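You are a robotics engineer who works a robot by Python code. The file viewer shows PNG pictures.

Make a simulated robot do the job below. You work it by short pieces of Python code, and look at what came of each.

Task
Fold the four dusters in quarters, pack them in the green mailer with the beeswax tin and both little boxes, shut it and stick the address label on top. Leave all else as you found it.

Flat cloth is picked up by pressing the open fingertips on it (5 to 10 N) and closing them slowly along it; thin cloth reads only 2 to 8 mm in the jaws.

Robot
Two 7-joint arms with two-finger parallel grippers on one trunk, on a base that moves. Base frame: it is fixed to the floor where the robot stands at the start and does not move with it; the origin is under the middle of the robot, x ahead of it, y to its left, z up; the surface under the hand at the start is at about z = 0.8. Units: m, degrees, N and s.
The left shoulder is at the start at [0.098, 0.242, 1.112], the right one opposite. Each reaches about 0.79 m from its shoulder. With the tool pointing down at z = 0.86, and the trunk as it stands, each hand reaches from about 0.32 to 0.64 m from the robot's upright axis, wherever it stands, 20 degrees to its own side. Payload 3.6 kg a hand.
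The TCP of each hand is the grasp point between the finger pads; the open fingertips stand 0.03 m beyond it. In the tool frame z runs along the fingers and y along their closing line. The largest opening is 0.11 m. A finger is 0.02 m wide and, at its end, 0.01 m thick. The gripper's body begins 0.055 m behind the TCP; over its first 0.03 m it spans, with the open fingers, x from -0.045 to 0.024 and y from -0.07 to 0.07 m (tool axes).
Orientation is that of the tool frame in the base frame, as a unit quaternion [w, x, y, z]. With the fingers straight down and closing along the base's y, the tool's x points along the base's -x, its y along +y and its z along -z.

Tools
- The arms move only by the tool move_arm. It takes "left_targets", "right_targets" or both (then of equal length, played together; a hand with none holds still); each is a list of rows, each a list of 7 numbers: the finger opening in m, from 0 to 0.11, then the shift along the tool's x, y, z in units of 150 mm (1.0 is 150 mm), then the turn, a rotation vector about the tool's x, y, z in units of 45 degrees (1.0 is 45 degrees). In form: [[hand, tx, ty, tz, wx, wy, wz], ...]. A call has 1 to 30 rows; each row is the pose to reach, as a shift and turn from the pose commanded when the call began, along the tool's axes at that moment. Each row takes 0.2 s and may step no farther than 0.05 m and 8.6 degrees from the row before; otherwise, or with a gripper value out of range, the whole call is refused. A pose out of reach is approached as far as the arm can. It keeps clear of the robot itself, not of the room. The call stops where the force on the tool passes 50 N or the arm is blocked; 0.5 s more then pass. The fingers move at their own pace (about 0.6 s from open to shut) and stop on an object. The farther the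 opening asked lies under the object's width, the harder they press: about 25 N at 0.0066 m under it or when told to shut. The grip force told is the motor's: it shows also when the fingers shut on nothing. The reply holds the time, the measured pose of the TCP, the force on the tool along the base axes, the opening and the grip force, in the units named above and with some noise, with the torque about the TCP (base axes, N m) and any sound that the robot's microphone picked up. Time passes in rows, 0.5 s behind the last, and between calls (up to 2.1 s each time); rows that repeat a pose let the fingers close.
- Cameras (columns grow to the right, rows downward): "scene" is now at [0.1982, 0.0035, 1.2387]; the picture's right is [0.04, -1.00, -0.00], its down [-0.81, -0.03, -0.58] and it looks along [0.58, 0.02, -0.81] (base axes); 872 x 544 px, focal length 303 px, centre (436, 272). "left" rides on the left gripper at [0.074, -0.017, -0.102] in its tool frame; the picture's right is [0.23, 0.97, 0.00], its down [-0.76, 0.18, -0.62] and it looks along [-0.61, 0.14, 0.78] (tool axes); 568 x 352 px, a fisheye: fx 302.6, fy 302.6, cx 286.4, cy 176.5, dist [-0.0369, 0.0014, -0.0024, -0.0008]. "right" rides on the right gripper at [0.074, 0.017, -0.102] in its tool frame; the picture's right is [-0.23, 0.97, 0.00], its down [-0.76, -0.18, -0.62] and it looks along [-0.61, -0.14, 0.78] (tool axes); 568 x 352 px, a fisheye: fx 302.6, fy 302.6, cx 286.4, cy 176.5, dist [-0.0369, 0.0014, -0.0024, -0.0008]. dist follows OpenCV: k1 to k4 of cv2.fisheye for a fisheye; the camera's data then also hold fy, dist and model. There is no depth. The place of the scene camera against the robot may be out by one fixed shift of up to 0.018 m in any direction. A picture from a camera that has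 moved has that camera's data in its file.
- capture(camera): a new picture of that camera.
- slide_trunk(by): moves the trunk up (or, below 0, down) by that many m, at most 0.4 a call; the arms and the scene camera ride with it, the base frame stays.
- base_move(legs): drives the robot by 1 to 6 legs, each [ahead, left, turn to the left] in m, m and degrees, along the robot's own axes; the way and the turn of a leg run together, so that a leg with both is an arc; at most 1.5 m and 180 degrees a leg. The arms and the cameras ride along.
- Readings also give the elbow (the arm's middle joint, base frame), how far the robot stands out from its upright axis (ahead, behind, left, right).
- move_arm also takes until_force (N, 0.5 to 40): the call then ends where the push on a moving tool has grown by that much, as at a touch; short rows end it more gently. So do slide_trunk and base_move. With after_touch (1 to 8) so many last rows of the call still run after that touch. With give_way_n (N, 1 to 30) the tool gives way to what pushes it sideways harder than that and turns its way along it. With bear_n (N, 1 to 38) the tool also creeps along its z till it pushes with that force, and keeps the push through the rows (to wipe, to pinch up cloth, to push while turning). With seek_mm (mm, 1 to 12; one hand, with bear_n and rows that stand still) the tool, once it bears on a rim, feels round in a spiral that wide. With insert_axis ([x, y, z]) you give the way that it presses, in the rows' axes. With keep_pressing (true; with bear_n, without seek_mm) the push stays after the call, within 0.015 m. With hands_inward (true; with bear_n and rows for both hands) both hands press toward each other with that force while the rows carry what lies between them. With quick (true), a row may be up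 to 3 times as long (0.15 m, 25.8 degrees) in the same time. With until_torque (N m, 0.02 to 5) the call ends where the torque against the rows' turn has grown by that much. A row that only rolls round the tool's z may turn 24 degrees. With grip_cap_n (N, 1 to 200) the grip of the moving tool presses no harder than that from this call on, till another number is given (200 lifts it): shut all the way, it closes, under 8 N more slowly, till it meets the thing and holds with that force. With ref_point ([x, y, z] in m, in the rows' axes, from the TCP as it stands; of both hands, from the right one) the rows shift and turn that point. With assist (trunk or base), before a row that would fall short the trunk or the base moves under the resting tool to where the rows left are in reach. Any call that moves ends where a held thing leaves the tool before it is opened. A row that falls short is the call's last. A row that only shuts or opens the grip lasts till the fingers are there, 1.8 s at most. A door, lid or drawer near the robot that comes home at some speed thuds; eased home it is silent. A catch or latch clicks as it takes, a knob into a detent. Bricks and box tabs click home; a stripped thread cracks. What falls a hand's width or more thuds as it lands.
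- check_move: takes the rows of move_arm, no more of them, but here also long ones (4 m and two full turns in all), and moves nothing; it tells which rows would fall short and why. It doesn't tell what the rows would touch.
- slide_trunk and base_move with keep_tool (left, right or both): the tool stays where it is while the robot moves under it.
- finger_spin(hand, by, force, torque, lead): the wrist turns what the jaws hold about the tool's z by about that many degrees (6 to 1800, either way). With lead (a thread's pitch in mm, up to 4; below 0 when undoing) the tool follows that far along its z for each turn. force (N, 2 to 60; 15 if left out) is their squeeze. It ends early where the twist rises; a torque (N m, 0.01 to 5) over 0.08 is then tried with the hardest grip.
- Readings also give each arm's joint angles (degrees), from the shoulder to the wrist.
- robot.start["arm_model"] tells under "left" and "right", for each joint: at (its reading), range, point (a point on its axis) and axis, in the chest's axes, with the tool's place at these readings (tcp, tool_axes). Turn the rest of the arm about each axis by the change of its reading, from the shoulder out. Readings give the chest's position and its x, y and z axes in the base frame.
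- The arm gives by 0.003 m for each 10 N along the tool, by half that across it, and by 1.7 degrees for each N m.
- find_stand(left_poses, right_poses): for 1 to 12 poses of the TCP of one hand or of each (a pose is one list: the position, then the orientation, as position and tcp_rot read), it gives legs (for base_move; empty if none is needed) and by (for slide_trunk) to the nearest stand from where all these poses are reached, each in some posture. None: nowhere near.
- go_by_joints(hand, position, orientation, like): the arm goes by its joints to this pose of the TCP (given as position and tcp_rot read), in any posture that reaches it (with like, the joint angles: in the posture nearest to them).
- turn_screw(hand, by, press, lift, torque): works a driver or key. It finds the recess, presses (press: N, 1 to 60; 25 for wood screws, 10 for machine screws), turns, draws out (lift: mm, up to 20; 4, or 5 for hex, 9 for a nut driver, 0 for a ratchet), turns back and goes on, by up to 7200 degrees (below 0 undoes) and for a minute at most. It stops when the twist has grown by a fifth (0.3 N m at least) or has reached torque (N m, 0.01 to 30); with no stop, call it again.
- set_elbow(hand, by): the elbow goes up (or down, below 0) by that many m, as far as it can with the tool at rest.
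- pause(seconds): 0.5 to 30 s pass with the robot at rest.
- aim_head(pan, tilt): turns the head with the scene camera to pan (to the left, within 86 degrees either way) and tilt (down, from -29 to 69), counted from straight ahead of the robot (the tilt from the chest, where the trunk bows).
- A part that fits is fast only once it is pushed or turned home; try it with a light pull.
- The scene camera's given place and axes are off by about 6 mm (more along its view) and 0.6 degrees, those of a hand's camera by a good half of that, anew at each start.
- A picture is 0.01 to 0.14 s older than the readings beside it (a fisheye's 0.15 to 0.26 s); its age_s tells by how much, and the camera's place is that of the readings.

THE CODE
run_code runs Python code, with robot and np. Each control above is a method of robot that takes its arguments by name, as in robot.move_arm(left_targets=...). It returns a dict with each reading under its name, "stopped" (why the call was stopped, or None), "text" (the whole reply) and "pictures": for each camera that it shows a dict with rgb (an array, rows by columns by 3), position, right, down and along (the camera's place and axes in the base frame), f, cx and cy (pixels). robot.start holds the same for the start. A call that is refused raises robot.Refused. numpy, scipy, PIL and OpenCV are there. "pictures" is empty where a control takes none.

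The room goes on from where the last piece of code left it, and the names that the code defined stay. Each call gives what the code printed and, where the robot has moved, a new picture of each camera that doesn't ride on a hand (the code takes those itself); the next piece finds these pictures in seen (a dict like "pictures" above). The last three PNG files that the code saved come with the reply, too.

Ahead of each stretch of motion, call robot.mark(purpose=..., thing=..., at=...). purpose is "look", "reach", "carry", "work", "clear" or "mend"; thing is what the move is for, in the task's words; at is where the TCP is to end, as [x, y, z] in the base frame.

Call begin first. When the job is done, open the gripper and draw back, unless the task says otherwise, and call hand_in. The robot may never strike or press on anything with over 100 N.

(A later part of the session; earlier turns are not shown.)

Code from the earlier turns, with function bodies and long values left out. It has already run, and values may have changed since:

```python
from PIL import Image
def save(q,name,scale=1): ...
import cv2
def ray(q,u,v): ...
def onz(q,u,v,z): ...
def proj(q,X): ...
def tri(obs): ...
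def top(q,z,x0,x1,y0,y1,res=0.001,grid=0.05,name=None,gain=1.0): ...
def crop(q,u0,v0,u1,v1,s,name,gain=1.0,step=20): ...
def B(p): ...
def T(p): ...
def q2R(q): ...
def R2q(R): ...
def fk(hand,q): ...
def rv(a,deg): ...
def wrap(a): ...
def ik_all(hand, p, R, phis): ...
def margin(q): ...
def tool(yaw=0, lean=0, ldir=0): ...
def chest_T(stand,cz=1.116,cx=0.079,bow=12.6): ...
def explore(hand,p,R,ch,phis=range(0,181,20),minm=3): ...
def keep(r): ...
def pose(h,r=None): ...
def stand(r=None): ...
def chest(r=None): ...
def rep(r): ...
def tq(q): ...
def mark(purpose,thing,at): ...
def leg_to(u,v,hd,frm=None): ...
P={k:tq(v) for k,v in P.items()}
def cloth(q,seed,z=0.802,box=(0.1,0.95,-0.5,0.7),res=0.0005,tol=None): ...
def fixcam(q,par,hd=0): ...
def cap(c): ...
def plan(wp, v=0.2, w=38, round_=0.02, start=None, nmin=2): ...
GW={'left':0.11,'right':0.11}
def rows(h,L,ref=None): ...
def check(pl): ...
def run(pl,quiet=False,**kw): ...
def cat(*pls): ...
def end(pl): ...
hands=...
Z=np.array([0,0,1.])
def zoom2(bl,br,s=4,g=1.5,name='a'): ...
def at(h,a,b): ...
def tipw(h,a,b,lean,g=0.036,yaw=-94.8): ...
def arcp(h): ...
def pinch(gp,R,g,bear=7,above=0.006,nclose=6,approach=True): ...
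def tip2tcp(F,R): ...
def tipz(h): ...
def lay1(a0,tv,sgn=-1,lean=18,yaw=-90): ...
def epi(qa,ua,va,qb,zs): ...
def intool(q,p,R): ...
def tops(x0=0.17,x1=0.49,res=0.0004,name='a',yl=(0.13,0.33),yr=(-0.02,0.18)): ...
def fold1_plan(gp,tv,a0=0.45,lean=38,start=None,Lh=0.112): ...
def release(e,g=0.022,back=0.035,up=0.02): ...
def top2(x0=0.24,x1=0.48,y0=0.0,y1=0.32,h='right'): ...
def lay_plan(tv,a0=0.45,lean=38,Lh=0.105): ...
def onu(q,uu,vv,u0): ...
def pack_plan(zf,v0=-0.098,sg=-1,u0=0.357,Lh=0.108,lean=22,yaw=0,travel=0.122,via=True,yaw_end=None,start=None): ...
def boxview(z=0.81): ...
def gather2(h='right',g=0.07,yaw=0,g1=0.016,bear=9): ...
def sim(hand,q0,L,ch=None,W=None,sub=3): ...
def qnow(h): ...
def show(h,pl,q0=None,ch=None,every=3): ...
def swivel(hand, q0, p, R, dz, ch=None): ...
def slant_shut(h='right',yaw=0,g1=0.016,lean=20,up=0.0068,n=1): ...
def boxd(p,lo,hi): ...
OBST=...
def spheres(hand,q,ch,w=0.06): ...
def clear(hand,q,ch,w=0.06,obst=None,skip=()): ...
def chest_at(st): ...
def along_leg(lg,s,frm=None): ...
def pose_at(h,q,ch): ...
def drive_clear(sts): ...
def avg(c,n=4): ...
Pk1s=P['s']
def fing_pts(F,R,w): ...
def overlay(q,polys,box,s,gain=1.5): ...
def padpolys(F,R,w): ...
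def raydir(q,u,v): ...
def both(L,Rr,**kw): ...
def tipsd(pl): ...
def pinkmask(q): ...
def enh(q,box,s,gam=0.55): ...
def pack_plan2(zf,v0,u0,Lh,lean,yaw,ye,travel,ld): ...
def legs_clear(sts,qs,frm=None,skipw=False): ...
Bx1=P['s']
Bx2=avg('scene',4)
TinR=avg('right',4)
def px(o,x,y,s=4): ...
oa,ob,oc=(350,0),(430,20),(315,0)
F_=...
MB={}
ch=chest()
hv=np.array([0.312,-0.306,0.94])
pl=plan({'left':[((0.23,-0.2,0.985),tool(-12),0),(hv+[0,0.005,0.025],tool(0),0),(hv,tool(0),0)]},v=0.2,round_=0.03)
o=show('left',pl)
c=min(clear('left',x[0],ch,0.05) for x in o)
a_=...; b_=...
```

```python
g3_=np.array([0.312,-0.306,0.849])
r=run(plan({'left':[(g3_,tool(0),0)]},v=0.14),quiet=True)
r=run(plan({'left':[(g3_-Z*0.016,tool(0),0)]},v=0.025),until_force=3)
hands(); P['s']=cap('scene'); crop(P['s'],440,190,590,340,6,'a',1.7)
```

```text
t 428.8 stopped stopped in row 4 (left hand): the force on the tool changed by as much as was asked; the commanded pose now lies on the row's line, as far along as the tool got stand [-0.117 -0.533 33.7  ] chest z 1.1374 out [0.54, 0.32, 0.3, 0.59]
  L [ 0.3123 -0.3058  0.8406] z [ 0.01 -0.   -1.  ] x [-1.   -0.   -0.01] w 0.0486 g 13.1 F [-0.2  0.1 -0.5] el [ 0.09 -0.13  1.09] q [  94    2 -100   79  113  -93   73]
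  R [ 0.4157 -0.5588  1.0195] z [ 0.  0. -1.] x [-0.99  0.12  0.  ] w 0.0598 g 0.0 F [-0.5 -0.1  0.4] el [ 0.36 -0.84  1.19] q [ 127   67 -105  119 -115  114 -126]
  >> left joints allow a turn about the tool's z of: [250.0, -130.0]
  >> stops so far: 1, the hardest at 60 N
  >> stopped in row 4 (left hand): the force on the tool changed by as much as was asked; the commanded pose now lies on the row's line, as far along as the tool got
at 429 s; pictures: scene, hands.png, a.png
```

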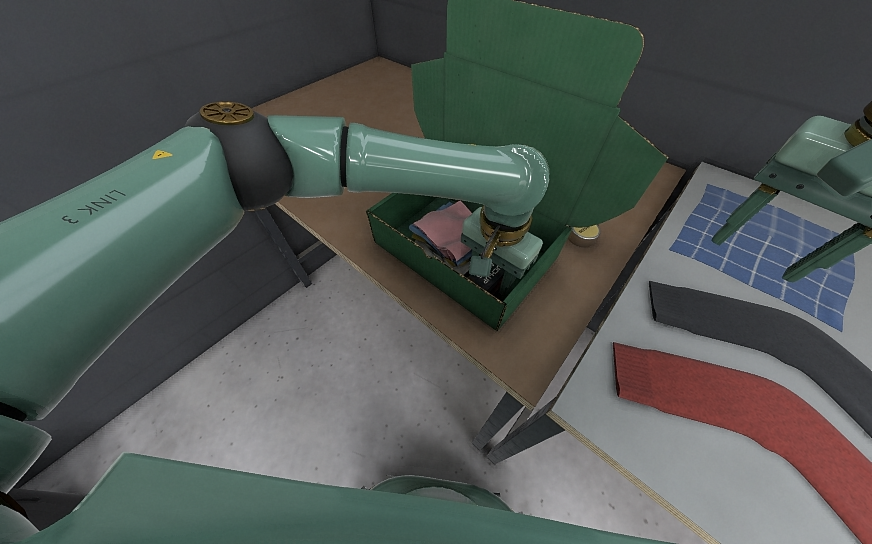

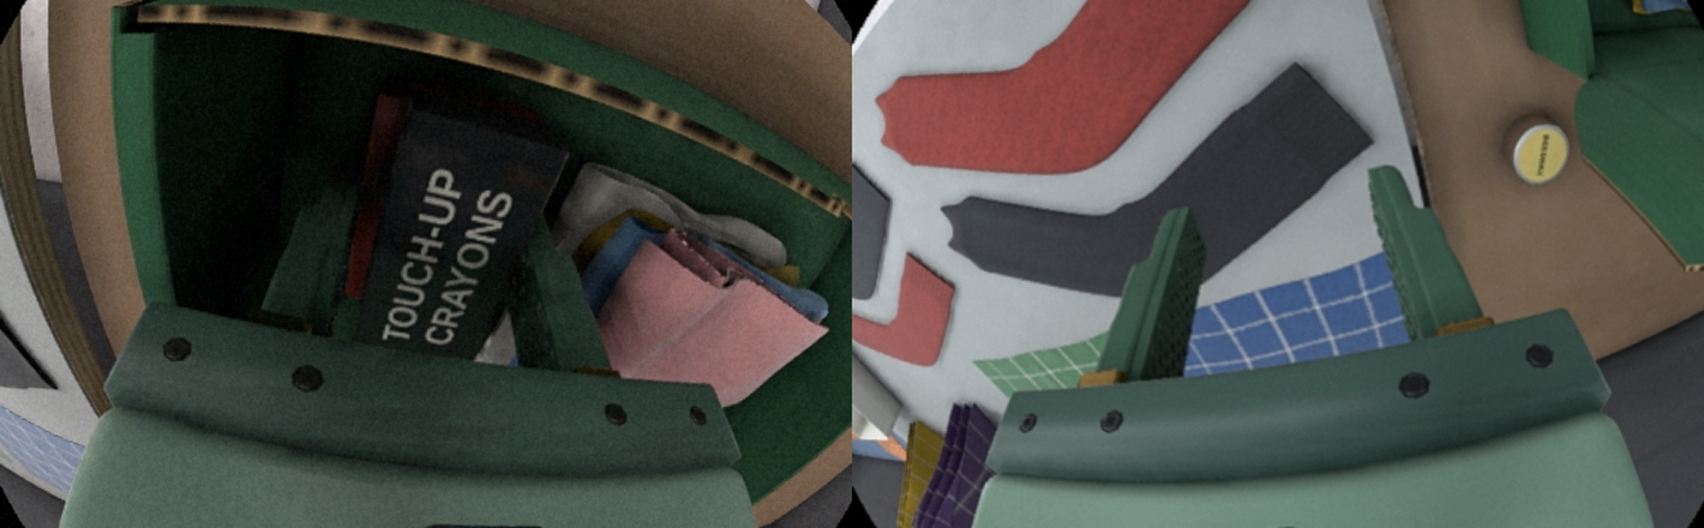

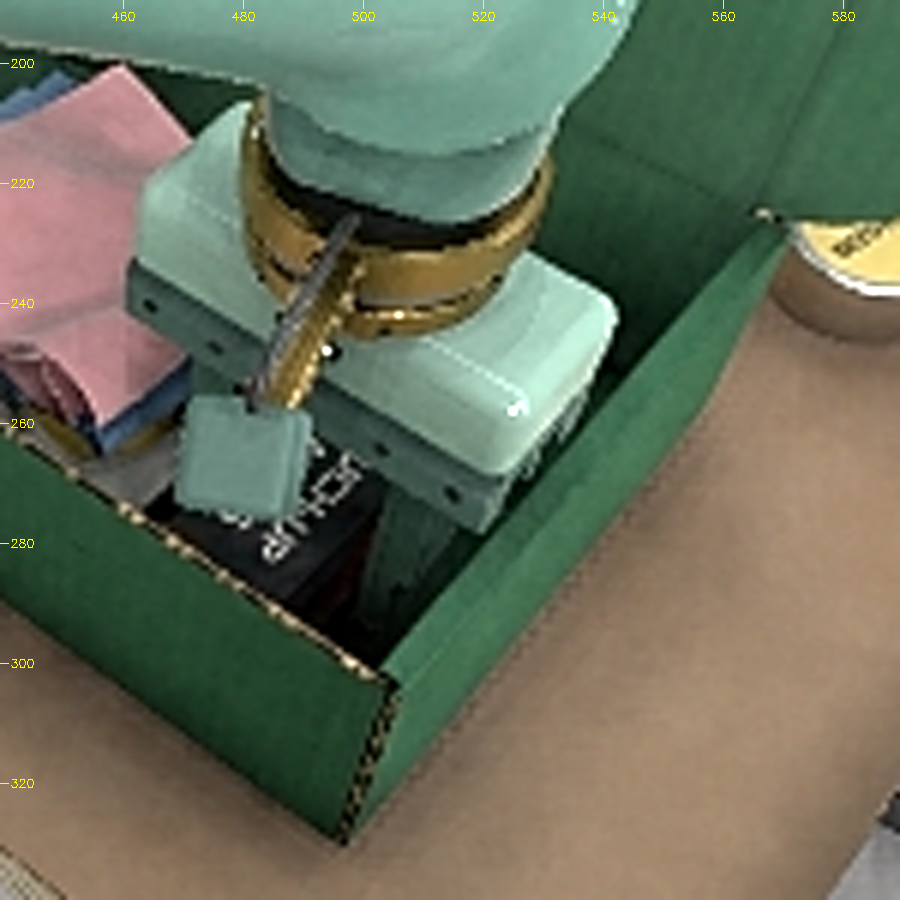

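```python
LID=dict(u=0.443,z=0.886,vL=-0.081,vR=-0.359,L=0.194)
def lidf(th):
    t=np.radians(th); return np.array([-np.sin(t),0,np.cos(t)]),np.array([-np.cos(t),0,-np.sin(t)])
def Rzx(z,x):
    z=np.array(z,float)/np.linalg.norm(z); x=np.array(x,float)-np.dot(x,z)*z; x/=np.linalg.norm(x); return np.stack([x,np.cross(z,x),z],1)
def dust(h,phi,th,tilt=28,cam=-1,w=0.047,hh=0.122,back=0,lid=None):
    lid=lid or LID; eh,en=lidf(th); s=1 if h=='left' else -1; f=np.radians(phi); t=np.radians(tilt)
    ew=np.cos(f)*np.array([0,s,0])+np.sin(f)*en
    F=np.array([lid['u'],lid['vL' if s>0 else 'vR'],lid['z']])+eh*hh+ew*w
    R=Rzx(-(np.cos(t)*ew+np.sin(t)*eh),cam*eh); return tip2tcp(F-R[:,2]*back,R),R
def tuck(beta,th,tilt=40,cam=1,rad=0.04,vin=0.035,back=0,lid=None):
    lid=lid or LID; eh,en=lidf(th); b=np.radians(beta); t=np.radians(tilt); er=np.cos(b)*eh+np.sin(b)*en
    F=np.array([lid['u'],lid['vR']+vin,lid['z']])+eh*lid['L']+er*rad
    R=Rzx(-(np.cos(t)*np.array([0,-1,0])+np.sin(t)*er),cam*er); return tip2tcp(F-R[:,2]*back,R),R
for S3 in [(-0.17,-0.22,0),(-0.13,-0.22,0)]:
  ch3=chest_at(S3); print('=====',S3)
  for cam in [-1,1]:
    qs=sim('left',[100,47,-84,88,128,-117,-11],plan({'left':[((0.36,0.05,1.03),tool(-90),0)]},start={'left':(*pose_at('left',np.array([100,47,-84,88,128,-117,-11.]),ch3),0)})['left'],ch3)[-1][0]
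    st={'left':(*pose_at('left',qs,ch3),0)}
    wp=([((0.38,0.05,1.03),tool(-180,30,-90),0)] if cam>0 else [])+[(*dust('left',0,0,cam=cam,back=0.05),0)]+[(*dust('left',f,0,cam=cam),0) for f in range(0,96,19)]+[(*dust('left',95,t,cam=cam),0) for t in (10,20,28)]
    pl=plan({'left':wp},start=st,v=0.3,w=70); print('left cam',cam); show('left',pl,q0=qs,ch=ch3,every=4)
  for cam,cam2 in [(-1,-1),(1,1)]:
    st={'right':(*pose_at('right',qnow('right'),ch3),0)}
    wp=[(*tuck(0,0,cam=cam2,back=0.06),0)]+[(*tuck(b,0,cam=cam2),0) for b in range(0,111,22)]+[(*tuck(110,0,cam=cam2,back=0.06),0),(*dust('right',0,0,cam=cam,back=0.05),0)]+[(*dust('right',f,0,cam=cam),0) for f in range(0,96,19)]+[(*dust('right',95,t,cam=cam),0) for t in (10,20,28)]
    pl=plan({'right':wp},start=st,v=0.3,w=70); print('right cam',cam,cam2); show('right',pl,ch=ch3,every=4)
```

```text
wr [0.36 0.05 1.22] q [ 108   49  -84   94  138 -123   -6] err 0.0 margin 25 j 5
4 [0.372 0.05  1.03 ] el [0.12 0.25 1.11] wr [0.35 0.11 1.21] q [  91   53  -62   94  134 -115  -67] err 0.0 margin 29 j 5
8 [0.393 0.047 1.033] el [0.13 0.24 1.07] wr [0.38 0.16 1.19] q [  79   49  -43   84  139 -116 -126] err 0.0 margin 24 j 5
12 [0.43  0.039 1.042] el [0.15 0.2  1.03] wr [0.42 0.2  1.15] q [  71   37  -23   68  142 -122 -183] err 0.0 margin -11 j 7
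16 [ 0.414 -0.014  1.022] el [0.11 0.18 0.95] wr [0.35 0.14 1.11] q [  52   32  -10   95  116 -100 -188] err 0.0 margin -16 j 7
20 [ 0.372 -0.066  1.022] el [0.09 0.1  0.88] wr [ 0.21 -0.03  1.11] q [  41   17  -22  132   47 -112 -121] err 0.0 margin 11 j 4
24 [ 0.314 -0.087  0.972] el [0.02 0.15 0.87] wr [ 0.13 -0.1   0.97] q [ 29  28 -55 134 -21 -91 -88] err 0.0 margin 10 j 4
right cam -1 -1
0 [ 0.264 -0.532  1.025] el [ 0.05 -0.74  1.19] wr [ 0.26 -0.54  1.22] q [ 127   67 -105  118 -114  112 -129] err 0.0 margin 25 j 4
4 [ 0.338 -0.475  1.088] el [ 0.08 -0.73  1.2 ] wr [ 0.29 -0.54  1.26] q [ 124   63  -95  109 -100   90 -172] err 0.0 margin 0 j 7
8 [ 0.414 -0.416  1.153] el [ 0.14 -0.67  1.2 ] wr [ 0.39 -0.55  1.29] q [ 117   47  -85   79  -77   89 -240] err 0.0 margin -67 j 7
12 [ 0.423 -0.347  1.135] el [ 0.16 -0.66  1.17] wr [ 0.38 -0.49  1.25] q [ 108   44  -79   86  -78   71 -260] err 0.0 margin -87 j 7
16 [ 0.387 -0.347  1.095] el [ 0.09 -0.72  1.1 ] wr [ 0.27 -0.49  1.13] q [  88   60  -76  120 -125   19 -237] err 0.0 margin -65 j 7
20 [ 0.357 -0.397  1.047] el [ 0.02 -0.73  1.01] wr [ 0.24 -0.54  1.02] q [  44   63  -44  120 -156   -9 -233] err 0.0 margin -60 j 7
24 [ 0.403 -0.44   1.046] el [ 0.08 -0.72  1.21] wr [ 0.32 -0.6   1.11] q [ 133   60 -137  102 -161  -32 -144] err 0.0 margin 3 j 5
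28 [ 0.442 -0.452  1.032] el [ 0.17 -0.63  1.21] wr [ 0.44 -0.62  1.12] q [ 124   36 -145   60 -140  -87  -81] err 0.0 margin 2 j 3
32 [ 0.387 -0.405  1.022] el [ 0.08 -0.72  1.22] wr [ 0.26 -0.51  1.11] q [ 135   57 -136  121 -154   18 -111] err 0.0 margin 9 j 5
36 [ 0.346 -0.353  1.005] el [ 0.19 -0.56  1.25] wr [ 0.17 -0.34  1.06] q [ 127   22 -133  134 -196  114  -83] err 0.0 margin -31 j 5
38 [ 0.314 -0.353  0.972] el [ 0.21 -0.42  1.23] wr [ 0.13 -0.34  0.97] q [ 125   -5 -154  133 -222  151  -75] err 0.0 margin -58 j 5
right cam 1 1
0 [ 0.27  -0.528  1.031] el [ 0.06 -0.73  1.19] wr [ 0.27 -0.54  1.22] q [ 126   65 -104  114 -111  113 -125] err 0.0 margin 29 j 4
4 [ 0.416 -0.414  1.155] el [ 0.17 -0.64  1.2 ] wr [ 0.43 -0.54  1.29] q [ 116   39  -85   65  -80  107 -100] err 0.0 margin 53 j 1
8 [ 0.412 -0.347  1.13 ] el [ 0.14 -0.68  1.15] wr [ 0.35 -0.49  1.23] q [103  49 -75  96 -84  61 -77] err 0.0 margin 47 j 4
12 [ 0.385 -0.347  1.083] el [ 0.08 -0.72  1.05] wr [ 0.26 -0.49  1.09] q [  72   59  -63  120 -142   14  -56] err 0.0 margin 21 j 5
16 [ 0.367 -0.407  1.046] el [ 0.03 -0.75  1.06] wr [ 0.25 -0.56  1.04] q [  63   69  -64  119 -151   -8  -41] err 0.0 margin 13 j 5
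20 [ 0.413 -0.45   1.046] el [ 0.1  -0.7   1.23] wr [ 0.35 -0.61  1.12] q [ 137   53 -144   93 -155  -45   52] err 0.0 margin 2 j 3
24 [ 0.433 -0.431  1.022] el [ 0.15 -0.65  1.23] wr [ 0.41 -0.6   1.11] q [ 130   38 -149   76 -142  -67   91] err 0.0 margin -1 j 3
28 [ 0.378 -0.391  1.022] el [ 0.1  -0.71  1.21] wr [ 0.23 -0.46  1.11] q [ 128   55 -126  129 -168   46   75] err 0.0 margin -4 j 5
32 [ 0.322 -0.353  0.981] el [ 0.21 -0.47  1.24] wr [ 0.13 -0.34  1.  ] q [ 126    5 -147  135 -218  141  102] err 0.0 margin -54 j 5
33 [ 0.314 -0.353  0.972] el [ 0.21 -0.43  1.23] wr [ 0.13 -0.34  0.97] q [ 125   -4 -153  133 -223  152  104] err 0.0 margin -59 j 5
===== (-0.13, -0.22, 0)
left cam -1
0 [0.366 0.049 1.031] el [0.16 0.26 1.16] wr [0.37 0.06 1.22] q [ 109   55  -84  102  141 -120    0] err 0.0 margin 23 j 5
4 [0.437 0.036 1.043] el [0.16 0.26 1.1 ] wr [0.44 0.2  1.15] q [ 87  54 -64  75 162 -98 -41] err 0.0 margin 1 j 5
8 [ 0.398 -0.024  1.022] el [0.08 0.3  1.1 ] wr [0.29 0.11 1.11] q [ 82  70 -72 120  99 -36   3] err 0.0 margin 23 j 4
12 [ 0.368 -0.083  1.021] el [0.2  0.19 1.04] wr [ 0.2  -0.09  1.11] q [  77   38  -71  138   63 -130  126] err 0.0008 margin 5 j 4
15 [ 0.314 -0.087  0.972] el [0.17 0.18 0.98] wr [ 0.13 -0.1   0.97] q [  67   37 -100  139   13 -140  144] err 0.0 margin 4 j 4
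left cam 1
0 [0.361 0.05  1.03 ] el [0.16 0.26 1.17] wr [0.36 0.05 1.22] q [ 109   54  -85  105  140 -122   -1] err 0.0 margin 24 j 5
4 [0.372 0.05  1.03 ] el [0.13 0.28 1.12] wr [0.35 0.11 1.21] q [  92   60  -63  104  135 -111  -64] err 0.0 margin 28 j 5
8 [0.393 0.047 1.033] el [0.14 0.27 1.07] wr [0.38 0.16 1.19] q [  77   57  -46   95  141 -109 -125] err 0.0 margin 23 j 5
12 [0.43  0.039 1.042] el [0.16 0.23 1.02] wr [0.42 0.2  1.15] q [  66   46  -27   81  145 -112 -184] err 0.0 margin -11 j 7
16 [ 0.414 -0.014  1.022] el [0.12 0.22 0.95] wr [0.35 0.14 1.11] q [  47   41  -13  105  118  -90 -187] err 0.0 margin -15 j 7
20 [ 0.372 -0.066  1.022] el [0.12 0.14 0.9 ] wr [ 0.21 -0.03  1.11] q [  41   26  -28  141   52 -116 -108] err 0.0 margin 3 j 4
24 [ 0.314 -0.087  0.972] el [0.08 0.17 0.89] wr [ 0.13 -0.1   0.97] q [  36   34  -69  139  -17 -108  -75] err 0.0 margin 4 j 4
right cam -1 -1
0 [ 0.302 -0.532  1.025] el [ 0.09 -0.74  1.19] wr [ 0.3  -0.54  1.22] q [ 127   67 -104  119 -114  112 -129] err 0.0 margin 25 j 4
4 [ 0.361 -0.475  1.088] el [ 0.1  -0.73  1.2 ] wr [ 0.31 -0.54  1.26] q [ 125   65  -95  113 -100   90 -170] err 0.0 margin 2 j 7
8 [ 0.42  -0.416  1.153] el [ 0.16 -0.69  1.2 ] wr [ 0.39 -0.55  1.29] q [ 117   53  -85   89  -77   86 -234] err 0.0 margin -62 j 7
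12 [ 0.423 -0.347  1.135] el [ 0.18 -0.68  1.17] wr [ 0.38 -0.49  1.25] q [ 109   50  -80   97  -78   68 -253] err 0.0 margin -80 j 7
16 [ 0.387 -0.347  1.095] el [ 0.11 -0.73  1.1 ] wr [ 0.27 -0.49  1.13] q [  87   65  -76  129 -139   22 -224] err 0.0 margin -51 j 7
20 [ 0.357 -0.397  1.047] el [ 0.03 -0.74  1.  ] wr [ 0.24 -0.54  1.02] q [  28   64  -30  128 -177   -5 -216] err 0.0 margin -44 j 7
24 [ 0.403 -0.44   1.046] el [ 0.08 -0.75  1.18] wr [ 0.32 -0.6   1.11] q [ 132   69 -132  111 -180  -27 -131] err 0.0 margin -15 j 5
28 [ 0.442 -0.452  1.032] el [ 0.17 -0.67  1.22] wr [ 0.44 -0.62  1.12] q [ 128   46 -139   76 -153  -77  -81] err 0.0 margin 7 j 3
32 [ 0.387 -0.405  1.022] el [ 0.1  -0.72  1.24] wr [ 0.26 -0.51  1.11] q [ 145   58 -147  130 -172   21  -93] err 0.0 margin -7 j 5
36 [ 0.346 -0.353  1.005] el [ 0.23 -0.51  1.29] wr [ 0.17 -0.34  1.06] q [ 135   12 -140  141 -192  118  -71] err 0.0 margin -27 j 5
38 [ 0.314 -0.353  0.972] el [ 0.22 -0.34  1.24] wr [ 0.13 -0.34  0.97] q [ 129  -20 -157  139 -209  153  -58] err 0.0 margin -44 j 5
right cam 1 1
0 [ 0.307 -0.528  1.031] el [ 0.1  -0.74  1.19] wr [ 0.31 -0.54  1.22] q [ 126   65 -103  115 -111  113 -124] err 0.0 margin 29 j 4
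4 [ 0.422 -0.414  1.155] el [ 0.19 -0.67  1.2 ] wr [ 0.43 -0.54  1.29] q [116  46 -84  77 -78 103 -92] err 0.0 margin 53 j 1
8 [ 0.412 -0.347  1.13 ] el [ 0.16 -0.7   1.15] wr [ 0.35 -0.49  1.23] q [105  54 -76 107 -85  58 -70] err 0.0 margin 37 j 4
12 [ 0.385 -0.347  1.083] el [ 0.1  -0.73  1.06] wr [ 0.26 -0.49  1.09] q [  68   63  -62  129 -159   17  -41] err 0.0 margin 5 j 5
16 [ 0.367 -0.407  1.046] el [ 0.04 -0.75  1.05] wr [ 0.25 -0.56  1.04] q [  44   72  -46  127 -168   -4  -28] err 0.0 margin -4 j 5
20 [ 0.413 -0.45   1.046] el [ 0.1  -0.73  1.21] wr [ 0.35 -0.61  1.12] q [ 137   63 -139  103 -172  -40   62] err 0.0 margin -8 j 5
24 [ 0.433 -0.431  1.022] el [ 0.16 -0.68  1.23] wr [ 0.41 -0.6   1.11] q [ 133   48 -144   88 -156  -58   93] err 0.0 margin 3 j 3
28 [ 0.378 -0.391  1.022] el [ 0.13 -0.7   1.24] wr [ 0.23 -0.46  1.11] q [ 140   54 -139  138 -177   49   87] err 0.0 margin -12 j 5
32 [ 0.322 -0.353  0.981] el [ 0.23 -0.39  1.26] wr [ 0.13 -0.34  1.  ] q [ 131  -10 -152  141 -208  145  117] err 0.0 margin -44 j 5
33 [ 0.314 -0.353  0.972] el [ 0.23 -0.35  1.24] wr [ 0.13 -0.34  0.97] q [ 129  -20 -157  139 -210  155  120] err 0.0 margin -46 j 5
at 429 s; pictures: none, as the robot has not moved
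```

```python
def score(h,pl,q0,ch):
    o=sim(h,q0,pl[h],ch); Q=np.array([x[0] for x in o]); lim=np.array(robot.start['arm_model'][h]['range'])
    m=np.minimum(Q-lim[:,0],lim[:,1]-Q).min(0); s6=(Q[:,5]*(1 if h=='right' else -1)).min()
    return dict(m=int(m.min()),j=int(m.argmin()+1),q6=int(s6),err=round(max(x[2] for x in o),3),step=int(np.abs(np.diff(Q,axis=0)).max()),elz=round(min(x[1][2] for x in o),2)),o
qLw=np.array([100,47,-84,88,128,-117,-11.]); qRw=np.array([115,45,-105,100,-105,100,-120.])
for S3 in [(-0.21,-0.22,0),(-0.17,-0.22,0)]:
  ch3=chest_at(S3); print('=====',S3)
  for tilt in [40,50,60]:
    for h,cam,q0 in [('left',-1,qLw),('left',1,qLw),('right',-1,qRw),('right',1,qRw)]:
        st={h:(*pose_at(h,q0,ch3),0)}
        pre=[]
        if h=='left' and cam>0: pre=[((0.38,0.05,1.03),tool(-180,20,-90),0)]
        if h=='right' and cam<0: pre=[((0.38,-0.5,1.03),tool(-130,20,90),0),((0.4,-0.5,1.03),tool(-220,30,90),0)]
        D=lambda f,t,b=0:(*dust(h,f,t,tilt=tilt,cam=cam,w=0.052,hh=0.105,back=b),0)
        pl=plan({h:pre+[D(0,0,0.05)]+[D(f,0) for f in range(0,96,19)]+[D(95,t) for t in (10,20,30)]},start=st,v=0.2,w=40)
        s,o=score(h,pl,q0,ch3); print(tilt,h,cam,s,np.round(o[-1][0]).astype(int))
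  for tilt in [10,20]:
    for cam in [1,-1]:
        st={'right':(*pose_at('right',qRw,ch3),0)}
        pre=[((0.38,-0.5,1.1),tool(-130,30,90),0),((0.4,-0.5,1.1),tool(-220,50,90),0)] if cam<0 else []
        pl=plan({'right':pre+[(*tuck(0,0,tilt=tilt,cam=cam,vin=0.025,back=0.05),0)]+[(*tuck(b,0,tilt=tilt,cam=cam,vin=0.025),0) for b in range(0,106,21)]+[(*tuck(105,0,tilt=tilt,cam=cam,vin=0.025,back=0.05),0)]},start=st,v=0.2,w=40)
        s,o=score('right',pl,qRw,ch3); print('tuck',tilt,cam,s,np.round(o[-1][0]).astype(int))
```

```text
===== (-0.21, -0.22, 0)
40 left -1 {'m': 7, 'j': 5, 'q6': 55, 'err': np.float64(0.0), 'step': 19, 'elz': np.float64(1.03)} [  79   37  -98  128   23 -118  139]
40 left 1 {'m': -36, 'j': 7, 'q6': 96, 'err': np.float64(0.0), 'step': 14, 'elz': np.float64(0.91)} [  45   32  -62  128    3 -102  -77]
40 right -1 {'m': -81, 'j': 7, 'q6': 50, 'err': np.float64(0.0), 'step': 20, 'elz': np.float64(1.11)} [  98   31 -119  128 -230  125  253]
40 right 1 {'m': -63, 'j': 5, 'q6': 46, 'err': np.float64(0.0), 'step': 21, 'elz': np.float64(1.12)} [ 104   28 -125  128 -227  126   79]
50 left -1 {'m': 13, 'j': 5, 'q6': 69, 'err': np.float64(0.0), 'step': 15, 'elz': np.float64(1.08)} [  91   37 -103  130   41 -116  143]
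50 left 1 {'m': -30, 'j': 7, 'q6': 107, 'err': np.float64(0.0), 'step': 14, 'elz': np.float64(0.95)} [  57   35  -66  130   26 -113  -69]
50 right -1 {'m': -85, 'j': 7, 'q6': 64, 'err': np.float64(0.0), 'step': 16, 'elz': np.float64(1.13)} [ 104   33 -116  130 -210  116  257]
50 right 1 {'m': -43, 'j': 5, 'q6': 61, 'err': np.float64(0.0), 'step': 17, 'elz': np.float64(1.14)} [ 108   31 -121  130 -207  114   83]
60 left -1 {'m': 14, 'j': 4, 'q6': 81, 'err': np.float64(0.0), 'step': 12, 'elz': np.float64(1.12)} [ 102   37 -107  129   55 -107  141]
60 left 1 {'m': -25, 'j': 7, 'q6': 116, 'err': np.float64(0.0), 'step': 13, 'elz': np.float64(0.98)} [  65   35  -67  129   47 -119  -64]
60 right -1 {'m': -84, 'j': 7, 'q6': 78, 'err': np.float64(0.0), 'step': 15, 'elz': np.float64(1.14)} [ 106   35 -110  129 -192  107  256]
60 right 1 {'m': -25, 'j': 5, 'q6': 74, 'err': np.float64(0.0), 'step': 15, 'elz': np.float64(1.16)} [ 110   34 -115  129 -189  105   81]
tuck 10 1 {'m': -31, 'j': 7, 'q6': 62, 'err': np.float64(0.0), 'step': 9, 'elz': np.float64(1.01)} [  66   45  -45   77  -51   72 -204]
tuck 10 -1 {'m': 36, 'j': 4, 'q6': 61, 'err': np.float64(0.0), 'step': 9, 'elz': np.float64(1.02)} [ 68  46 -48  77 -48  71 -25]
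tuck 20 1 {'m': -21, 'j': 7, 'q6': 45, 'err': np.float64(0.0), 'step': 11, 'elz': np.float64(0.99)} [  55   48  -37   91  -50   53 -194]
tuck 20 -1 {'m': 37, 'j': 4, 'q6': 43, 'err': np.float64(0.0), 'step': 11, 'elz': np.float64(1.0)} [ 57  49 -40  91 -47  52 -16]
===== (-0.17, -0.22, 0)
40 left -1 {'m': 8, 'j': 4, 'q6': 55, 'err': np.float64(0.0), 'step': 19, 'elz': np.float64(1.02)} [  78   37 -101  135   28 -130  146]
40 left 1 {'m': -26, 'j': 7, 'q6': 99, 'err': np.float64(0.0), 'step': 16, 'elz': np.float64(0.92)} [  47   35  -70  135    5 -112  -69]
40 right -1 {'m': -80, 'j': 7, 'q6': 49, 'err': np.float64(0.0), 'step': 20, 'elz': np.float64(1.11)} [ 105   25 -129  135 -237  141  252]
40 right 1 {'m': -69, 'j': 5, 'q6': 46, 'err': np.float64(0.0), 'step': 21, 'elz': np.float64(1.12)} [ 109   23 -132  135 -234  141   77]
50 left -1 {'m': 6, 'j': 4, 'q6': 70, 'err': np.float64(0.0), 'step': 15, 'elz': np.float64(1.08)} [  91   37 -105  137   47 -128  152]
50 left 1 {'m': -19, 'j': 7, 'q6': 110, 'err': np.float64(0.0), 'step': 16, 'elz': np.float64(0.96)} [  59   37  -73  137   30 -124  -58]
50 right -1 {'m': -86, 'j': 7, 'q6': 64, 'err': np.float64(0.0), 'step': 16, 'elz': np.float64(1.13)} [ 108   29 -123  137 -215  127  259]
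50 right 1 {'m': -48, 'j': 5, 'q6': 61, 'err': np.float64(0.0), 'step': 16, 'elz': np.float64(1.14)} [ 111   28 -126  137 -212  126   83]
60 left -1 {'m': 7, 'j': 4, 'q6': 82, 'err': np.float64(0.0), 'step': 13, 'elz': np.float64(1.12)} [ 103   37 -108  137   60 -117  150]
60 left 1 {'m': -12, 'j': 7, 'q6': 116, 'err': np.float64(0.0), 'step': 14, 'elz': np.float64(0.99)} [  67   37  -72  137   52 -128  -53]
60 right -1 {'m': -86, 'j': 7, 'q6': 78, 'err': np.float64(0.0), 'step': 14, 'elz': np.float64(1.15)} [ 108   34 -114  137 -196  116  258]
60 right 1 {'m': -29, 'j': 5, 'q6': 75, 'err': np.float64(0.0), 'step': 14, 'elz': np.float64(1.16)} [ 112   33 -117  137 -194  114   82]
tuck 10 1 {'m': -28, 'j': 7, 'q6': 56, 'err': np.float64(0.0), 'step': 9, 'elz': np.float64(1.01)} [  60   52  -43   89  -47   65 -200]
tuck 10 -1 {'m': 42, 'j': 3, 'q6': 54, 'err': np.float64(0.0), 'step': 9, 'elz': np.float64(1.02)} [ 64  54 -49  89 -41  63 -23]
tuck 20 1 {'m': -19, 'j': 7, 'q6': 39, 'err': np.float64(0.0), 'step': 11, 'elz': np.float64(0.99)} [  48   54  -34  101  -47   48 -192]
tuck 20 -1 {'m': 41, 'j': 4, 'q6': 36, 'err': np.float64(0.0), 'step': 12, 'elz': np.float64(1.0)} [ 51  56 -39 101 -41  46 -15]
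at 429 s; pictures: none, as the robot has not moved
```

```python
print(OBST); print(LID); print(GW)
print(pose('left'),pose('right'),stand())
hands()
```

```text
{'lid': ((0.438, -0.37, 0.8), (0.444, -0.07, 1.165)), 'flaps': ((0.438, -0.447, 0.89), (0.444, 0.007, 1.06)), 'tray': ((0.243, -0.37, 0.8), (0.44, -0.07, 0.888)), 'disp': ((0.555, -0.155, 0.8), (0.73, -0.015, 0.875)), 'wallL': ((-2, 0.635, 0), (2, 1, 3)), 'wallB': ((0.915, -3, 0), (1.2, 1, 3))}
{'u': 0.443, 'z': 0.886, 'vL': -0.081, 'vR': -0.359, 'L': 0.194}
{'left': 0, 'right': 0.06}
(array([ 0.3123, -0.3058,  0.8406]), array([[-1.    , -0.0017,  0.0079],
       [-0.0017,  1.    , -0.0011],
       [-0.0079, -0.0011, -1.    ]])) (array([ 0.4157, -0.5588,  1.0195]), array([[-0.9929,  0.1188,  0.    ],
       [ 0.1188,  0.9929,  0.    ],
       [ 0.    ,  0.    , -1.    ]])) [-0.1166 -0.5326 33.7   ]
at 429 s; pictures: hands.png
```

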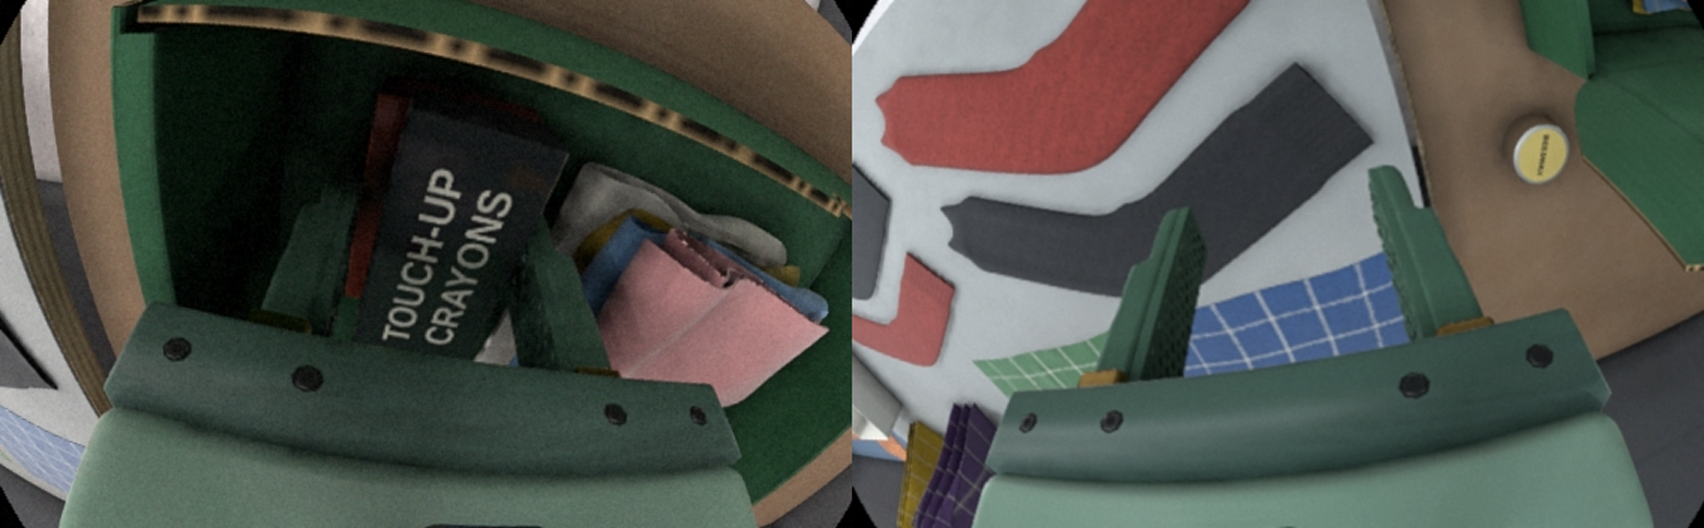

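```python
P['s']=cap('scene'); Image.fromarray(P['s']['rgb']).resize((1744,1088),Image.BICUBIC).save('s.png')
```

```text
at 429 s; pictures: s.png
```

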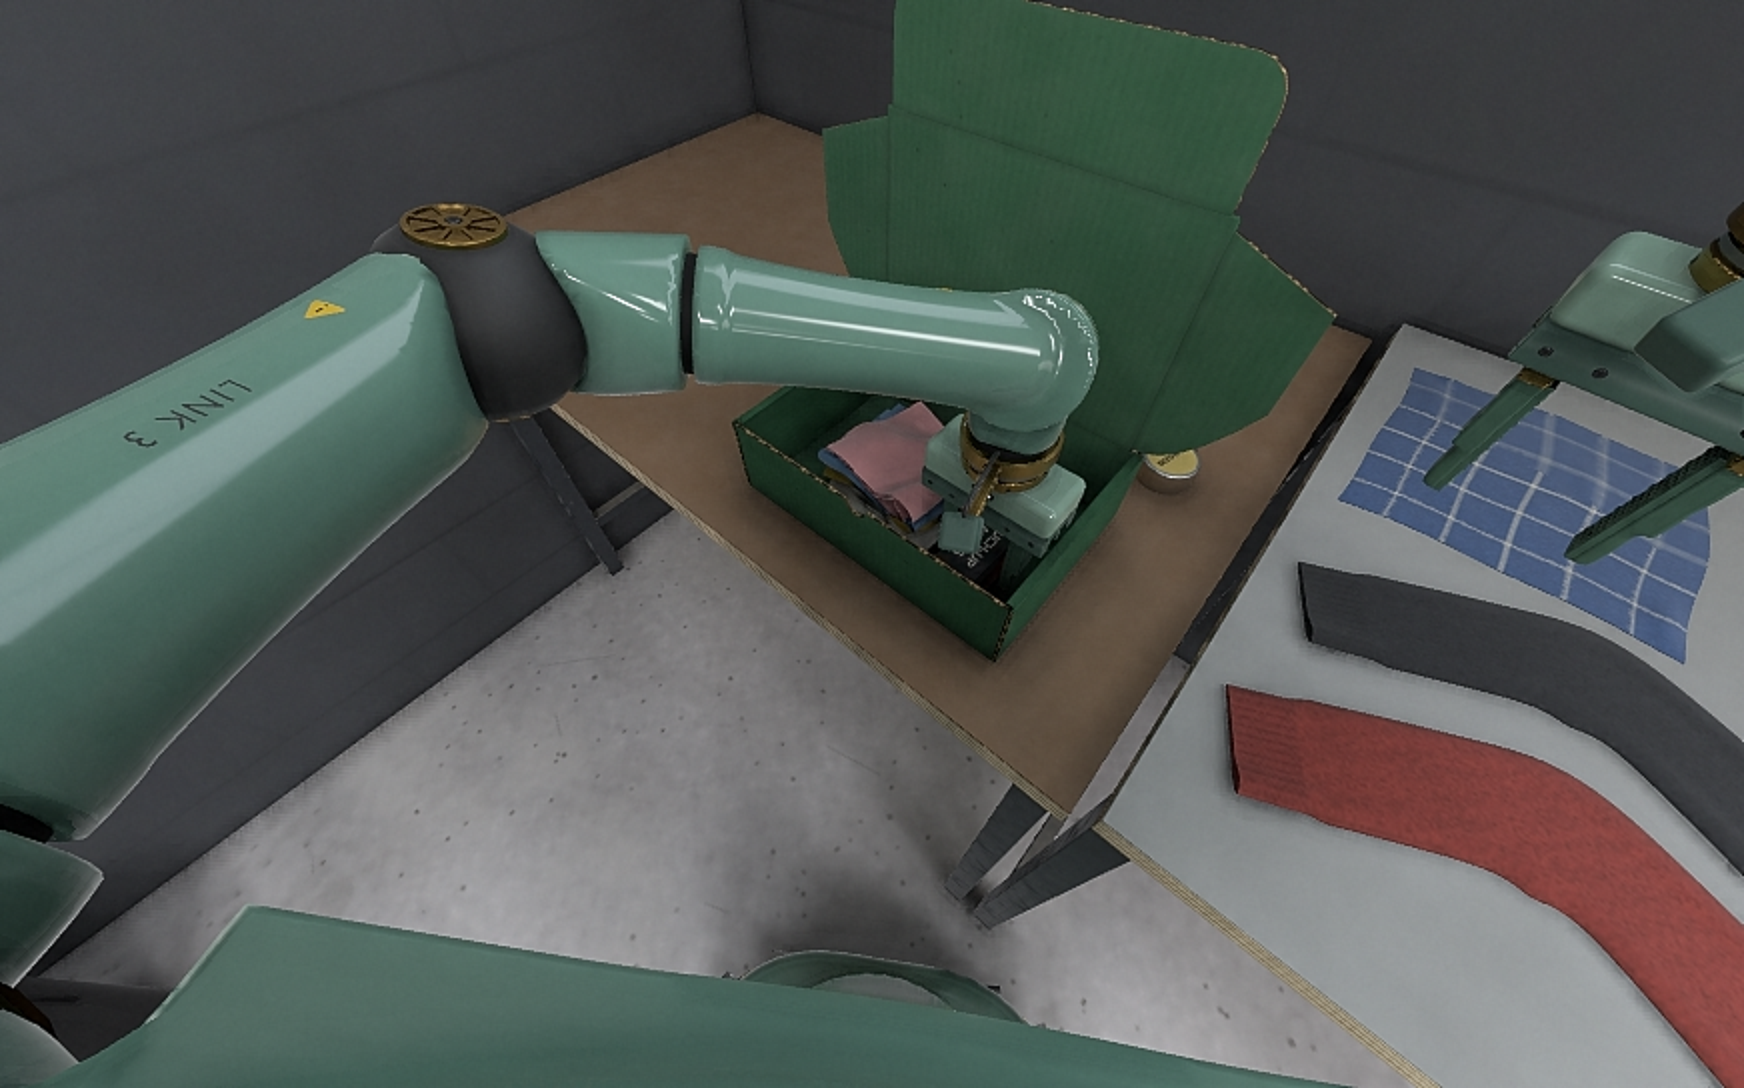

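```python
P['right']=avg('right',6)
crop(P['right'],400,50,520,150,8,'a.png',1.2)
ch=chest(); q0=qnow('right')
for yaw,lean,ld in [(-70,10,110),(-60,10,110),(-80,10,110),(-70,12,130),(-50,10,100),(-30,10,100),(-90,10,90),(-70,5,110),(-70,15,120)]:
    R=tool(yaw,lean,ld); F=np.array([0.528,-0.377,0.809]); 
    F=F+R[:,2]*0  # tips
    g=tip2tcp(F,R)
    pl=plan({'right':[((0.54,-0.50,0.96),R,0.085),(g-R[:,2]*0.05+[0,-0.015,0],R,0.085),(g,R,0.085)]})
    s,o=score('right',pl,q0,ch)
    print(yaw,lean,ld,s,min(clear('right',x[0],ch,0.085) for x in o),clear('right',o[-1][0],ch,0.085))
```

```text
-70 10 110 {'m': 26, 'j': 4, 'q6': 83, 'err': np.float64(0.0), 'step': 5, 'elz': np.float64(1.09)} (0.015, 'flaps', 'body') (0.015, 'flaps', 'body')
-60 10 110 {'m': 26, 'j': 4, 'q6': 82, 'err': np.float64(0.0), 'step': 5, 'elz': np.float64(1.09)} (0.017, 'flaps', 'body') (0.017, 'flaps', 'body')
-80 10 110 {'m': 26, 'j': 4, 'q6': 83, 'err': np.float64(0.0), 'step': 5, 'elz': np.float64(1.09)} (0.014, 'flaps', 'body') (0.014, 'flaps', 'body')
-70 12 130 {'m': 26, 'j': 4, 'q6': 86, 'err': np.float64(0.0), 'step': 5, 'elz': np.float64(1.09)} (0.02, 'flaps', 'cam') (0.022, 'flaps', 'body')
-50 10 100 {'m': 27, 'j': 4, 'q6': 80, 'err': np.float64(0.0), 'step': 5, 'elz': np.float64(1.09)} (0.014, 'flaps', 'cam') (0.015, 'flaps', 'fore')
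-30 10 100 {'m': 27, 'j': 4, 'q6': 79, 'err': np.float64(0.0), 'step': 8, 'elz': np.float64(1.1)} (-0.004, 'flaps', 'cam') (-0.004, 'flaps', 'cam')
-90 10 90 {'m': 26, 'j': 4, 'q6': 81, 'err': np.float64(0.0), 'step': 6, 'elz': np.float64(1.09)} (0.01, 'flaps', 'body') (0.01, 'flaps', 'body')
-70 5 110 {'m': 26, 'j': 4, 'q6': 87, 'err': np.float64(0.0), 'step': 5, 'elz': np.float64(1.09)} (0.006, 'flaps', 'fore') (0.006, 'flaps', 'fore')
-70 15 120 {'m': 26, 'j': 4, 'q6': 82, 'err': np.float64(0.0), 'step': 5, 'elz': np.float64(1.09)} (0.022, 'flaps', 'body') (0.022, 'flaps', 'body')
at 429 s; pictures: a.png.png
```

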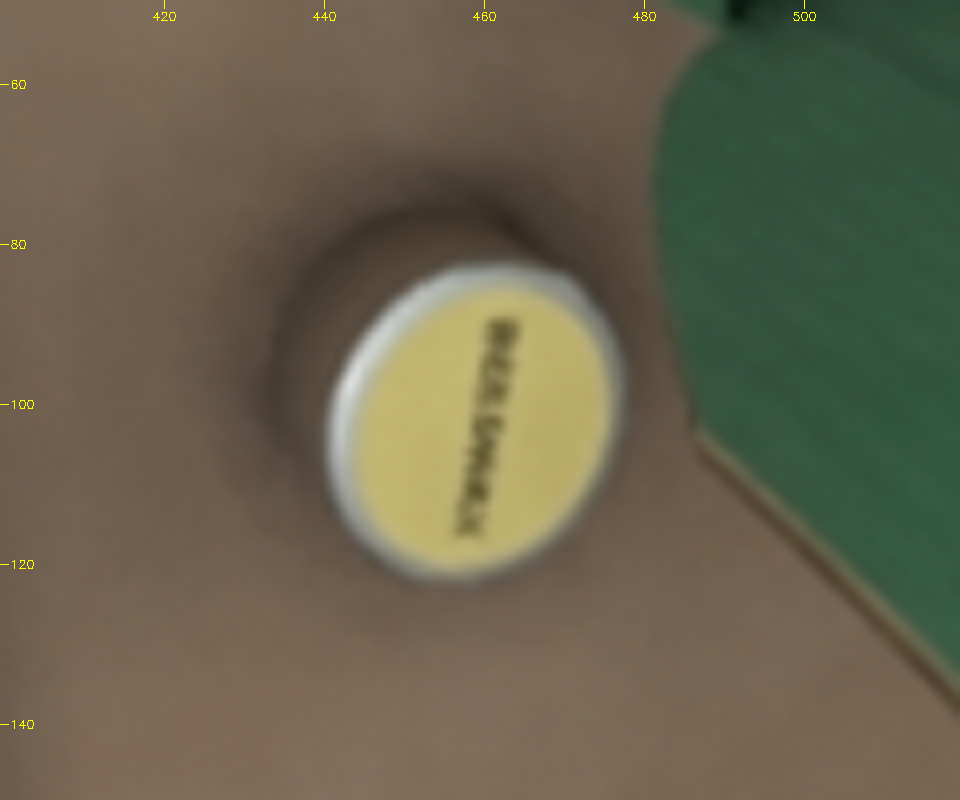

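```python
ch=chest()
Rt=tool(-62,11,120); Ft=np.array([0.528,-0.377,0.809]); gt=tip2tcp(Ft,Rt)
pre=gt-Rt[:,2]*0.055+[0.004,-0.012,0]
pL,RL=pose('left')
GW['left']=0.0
# left: open, lift
p1=plan({'left':[(pL+[0,0,0.06],tool(0),0.056),(pL+[-0.005,0.005,0.115],tool(0),0.056)]},v=0.13)
wpL=[((0.28,-0.23,0.995),tool(5),0.056),((0.22,-0.10,1.02),tool(15),0.04),((0.18,-0.02,1.03),tool(20),0.04)]
wpR=[((0.525,-0.555,0.985),tool(-25,5,120),0.085),((0.565,-0.48,0.935),tool(-55,10,120),0.085),(pre,Rt,0.085)]
st={'left':end(p1)['left'],'right':(*pose('right'),0.06)}
p2=plan({'left':wpL,'right':wpR},v=0.17,start=st)
s,o=score('right',p2,qnow('right'),ch); print(s,[clear('right',x[0],ch,0.085) for x in o])
pl=cat(p1,{'left':p2['left']}); s,o=score('left',pl,qnow('left'),ch); print(s,o[-1][0].round(),o[-1][1].round(2),min(clear('left',x[0],ch,0.056) for x in o[len(p1['left']):]))
print(len(p1['left']),len(p2['left']),pre)
```

```text
{'m': -24, 'j': 7, 'q6': 41, 'err': np.float64(2.256), 'step': 33, 'elz': np.float64(0.84)} [(0.017, 'flaps', 'body'), (0.018, 'tray', 'body'), (0.079, 'tray', 'fore'), (0.101, 'tray', 'fore'), (0.09, 'tray', 'fore'), (0.092, 'tray', 'fore'), (0.094, 'tray', 'fore'), (0.095, 'tray', 'fore'), (0.097, 'tray', 'fore'), (0.098, 'tray', 'fore'), (0.1, 'tray', 'fore'), (0.102, 'tray', 'fore'), (0.103, 'tray', 'fore'), (0.105, 'tray', 'fore'), (0.107, 'tray', 'fore'), (0.109, 'tray', 'fore'), (0.11, 'tray', 'fore'), (0.112, 'tray', 'fore'), (0.114, 'tray', 'fore'), (0.115, 'tray', 'fore'), (0.117, 'tray', 'fore'), (0.119, 'tray', 'fore'), (0.12, 'tray', 'fore'), (0.122, 'tray', 'fore'), (0.123, 'tray', 'fore'), (0.125, 'tray', 'fore'), (0.126, 'tray', 'fore'), (0.128, 'tray', 'fore'), (0.129, 'tray', 'fore'), (0.131, 'tray', 'fore'), (0.132, 'tray', 'fore'), (0.133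, 'tray', 'fore'), (0.135, 'tray', 'fore'), (0.136, 'tray', 'fore'), (0.137, 'tray', 'fore'), (0.138, 'tray', 'fore'), (0.139, 'tray', 'fore'), (0.141, 'tray', 'fore'), (0.142, 'tray', 'fore'), (0.142, 'tray', 'fore'), (0.143, 'tray', 'fore'), (0.144, 'tray', 'fore'), (0.145, 'tray', 'fore'), (0.146, 'tray', 'fore'), (0.146, 'tray', 'fore'), (0.146, 'tray', 'fore'), (0.147, 'tray', 'fore'), (0.147, 'tray', 'fore'), (0.147, 'tray', 'fore'), (0.146, 'tray', 'fore'), (0.145, 'tray', 'fore'), (0.144, 'tray', 'fore'), (0.142, 'tray', 'fore'), (0.138, 'tray', 'fore'), (0.133, 'tray', 'fore'), (0.123, 'tray', 'fore'), (0.102, 'tray', 'fore'), (0.094, 'tray', 'cam'), (0.069, 'tray', 'cam'), (0.047, 'tray', 'cam'), (0.032, 'tray', 'cam'), (0.029, 'tray', 'cam'), (0.019, 'flaps', 'fore'), (0.016, 'flaps', 'fore'), (0.014, 'flaps', 'wrist'), (0.015, 'flaps', 'body'), (0.011, 'flaps', 'cam'), (0.008, 'flaps', 'cam'), (0.008, 'flaps', 'cam'), (0.012, 'flaps', 'cam'), (0.019, 'flaps', 'cam'), (0.028, 'flaps', 'cam'), (0.04, 'flaps', 'cam'), (0.038, 'flaps', 'cam'), (0.032, 'flaps', 'cam'), (0.04, 'flaps', 'cam'), (0.057, 'flaps', 'cam'), (0.064, 'flaps', 'cam'), (0.046, 'flaps', 'body'), (0.032, 'flaps', 'body'), (0.029, 'flaps', 'body')]
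{'m': -77, 'j': 4, 'q6': 32, 'err': np.float64(1.656), 'step': 34, 'elz': np.float64(0.84)} [ 115.  -31.  -86.  -71.  120. -118.  -14.] [ 0.13 -0.3   1.19] (-0.016, 'tray', 'wrist')
27 81 [ 0.5401 -0.403   0.8924]
at 429 s; pictures: none, as the robot has not moved
```

```python
import types,dis
used=set()
for n,f in list(globals().items()):
    if isinstance(f,types.FunctionType) and f.__globals__ is globals():
        def walk(c):
            for i in dis.get_instructions(c):
                if i.opname in('LOAD_GLOBAL','STORE_GLOBAL'): used.add((i.argval,n))
            for k in c.co_consts:
                if isinstance(k,types.CodeType): walk(k)
        walk(f.__code__)
from collections import defaultdict
dd=defaultdict(list)
for a,b in used:
    if a in globals() and not isinstance(globals()[a],(types.FunctionType,types.ModuleType,type)): dd[a].append(b)
for a in sorted(dd): print(a,dd[a][:12])
```

```text
AM ['fk']
CAL ['cap']
E0 ['ik_all']
F0 ['ik_all']
GW ['gather2', 'plan', 'run', 'pinch']
LID ['tuck', 'dust']
LIM ['ik_all', 'margin']
OBST ['drive_clear', 'f', 'clear']
P ['tops', 'hands', 'boxview', 'zoom2', 'top2']
R0 ['ik_all', 'tool']
Rt ['pose', 'chest', 'T', 'B']
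Ry ['arcp']
ST ['stand', 'qnow', 'keep', 'pose', 'chest']
Z ['arcp', 'tipw', 'release', 'pinch']
ZT ['at', 'tipz']
cam ['D']
d ['arcp', 'at', 'tipw']
ends ['arcp']
g0 ['at']
gp ['arcp']
h ['D']
robot ['gather2', 'score', 'check', 'run', 'mark', 'cap', 'sim', 'pinch', 'show']
tilt ['D']
at 429 s; pictures: none, as the robot has not moved
```

```python
Rt=rv([0,0,1],16)
print(pose('left')[0],pose('right')[0],stand())
ch=chest()
R_tin=tool(-62,11,120); F_tin=np.array([0.528,-0.377,0.809]); g_tin=tip2tcp(F_tin,R_tin)
pre=g_tin-R_tin[:,2]*0.055+[0.004,-0.012,0]
pL,RL=pose('left')
p1=plan({'left':[(pL+[0,0,0.06],tool(0),0.056),(pL+[-0.005,0.005,0.115],tool(0),0.056)]},v=0.13)
wpL=[((0.28,-0.23,0.995),tool(5),0.056),((0.22,-0.10,1.02),tool(15),0.04),((0.18,-0.02,1.03),tool(20),0.04)]
wpR=[((0.525,-0.555,0.985),tool(-25,5,120),0.085),((0.565,-0.48,0.935),tool(-55,10,120),0.085),(pre,R_tin,0.085)]
st={'left':end(p1)['left'],'right':(*pose('right'),0.06)}
p2=plan({'left':wpL,'right':wpR},v=0.17,start=st)
s,o=score('right',p2,qnow('right'),ch); print(s,[clear('right',x[0],ch,0.085) for x in o])
pl=cat(p1,{'left':p2['left']}); s,o=score('left',pl,qnow('left'),ch); print(s,o[-1][0].round(),o[-1][1].round(2),min(clear('left',x[0],ch,0.056) for x in o[len(p1['left']):]))
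print(len(p1['left']),len(p2['left']),pre)
```

```text
[ 0.3123 -0.3058  0.8406] [ 0.4157 -0.5588  1.0195] [-0.1166 -0.5326 33.7   ]
{'m': 27, 'j': 4, 'q6': 90, 'err': np.float64(0.0), 'step': 7, 'elz': np.float64(1.12)} [(0.043, 'flaps', 'body'), (0.04, 'flaps', 'body'), (0.06, 'flaps', 'body'), (0.049, 'flaps', 'cam'), (0.037, 'flaps', 'cam'), (0.032, 'flaps', 'cam'), (0.041, 'flaps', 'cam'), (0.057, 'flaps', 'cam'), (0.064, 'flaps', 'cam'), (0.046, 'flaps', 'body'), (0.032, 'flaps', 'body'), (0.029, 'flaps', 'body')]
{'m': 24, 'j': 5, 'q6': 93, 'err': np.float64(0.0), 'step': 4, 'elz': np.float64(1.1)} [ 117.   47.  -98.   93.  139. -115.   70.] [-0.11  0.01  1.2 ] (0.036, 'tray', 'finger')
6 12 [ 0.5401 -0.403   0.8924]
at 429 s; pictures: none, as the robot has not moved
```

```python
mark('clear','both little boxes',(0.18,-0.02,1.03))
r=run({'left':[(pL,tool(0),0.056)]},quiet=True)
r=run(p1,quiet=True)
print(r['stopped'],r['left_width'],np.round(pose('left')[0],3))
if not r['stopped']:
    P['left']=cap('left'); Image.fromarray(np.clip(cv2.resize(P['left']['rgb'],None,fx=2,fy=2,interpolation=cv2.INTER_CUBIC)*1.4,0,255).astype(np.uint8)).save('l.png'); PL1=P['left']
    mark('reach','beeswax tin',pre)
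    r=run(plan({'left':wpL,'right':wpR},v=0.17))
    hands()
```

```text
None 0.0556 [ 0.308 -0.302  0.956]
t 434.0 stopped None stand [-0.117 -0.533 33.7  ] chest z 1.1375 out [0.68, 0.32, 0.52, 0.47]
  L [ 0.1799 -0.0186  1.0291] z [-0.   -0.01 -1.  ] x [-0.94 -0.34  0.  ] w 0.0395 g 0.0 F [ 0.5 -0.2  0. ] el [-0.11  0.01  1.2 ] q [ 118   47  -99   93  140 -114   69]
  R [ 0.5394 -0.4028  0.8927] z [-0.09  0.16 -0.98] x [-0.46  0.87  0.19] w 0.0848 g 0.0 F [ 0.5 -0.   0.1] el [ 0.4  -0.68  1.12] q [  99   37  -96   67 -106   91  -83]
  >> left joints allow a turn about the tool's z of: [270.0, -130.0]
  >> right joints allow a turn about the tool's z of: [260.0, -90.0]
  >> stops so far: 1, the hardest at 60 N
at 434 s; pictures: scene, l.png, hands.png
```

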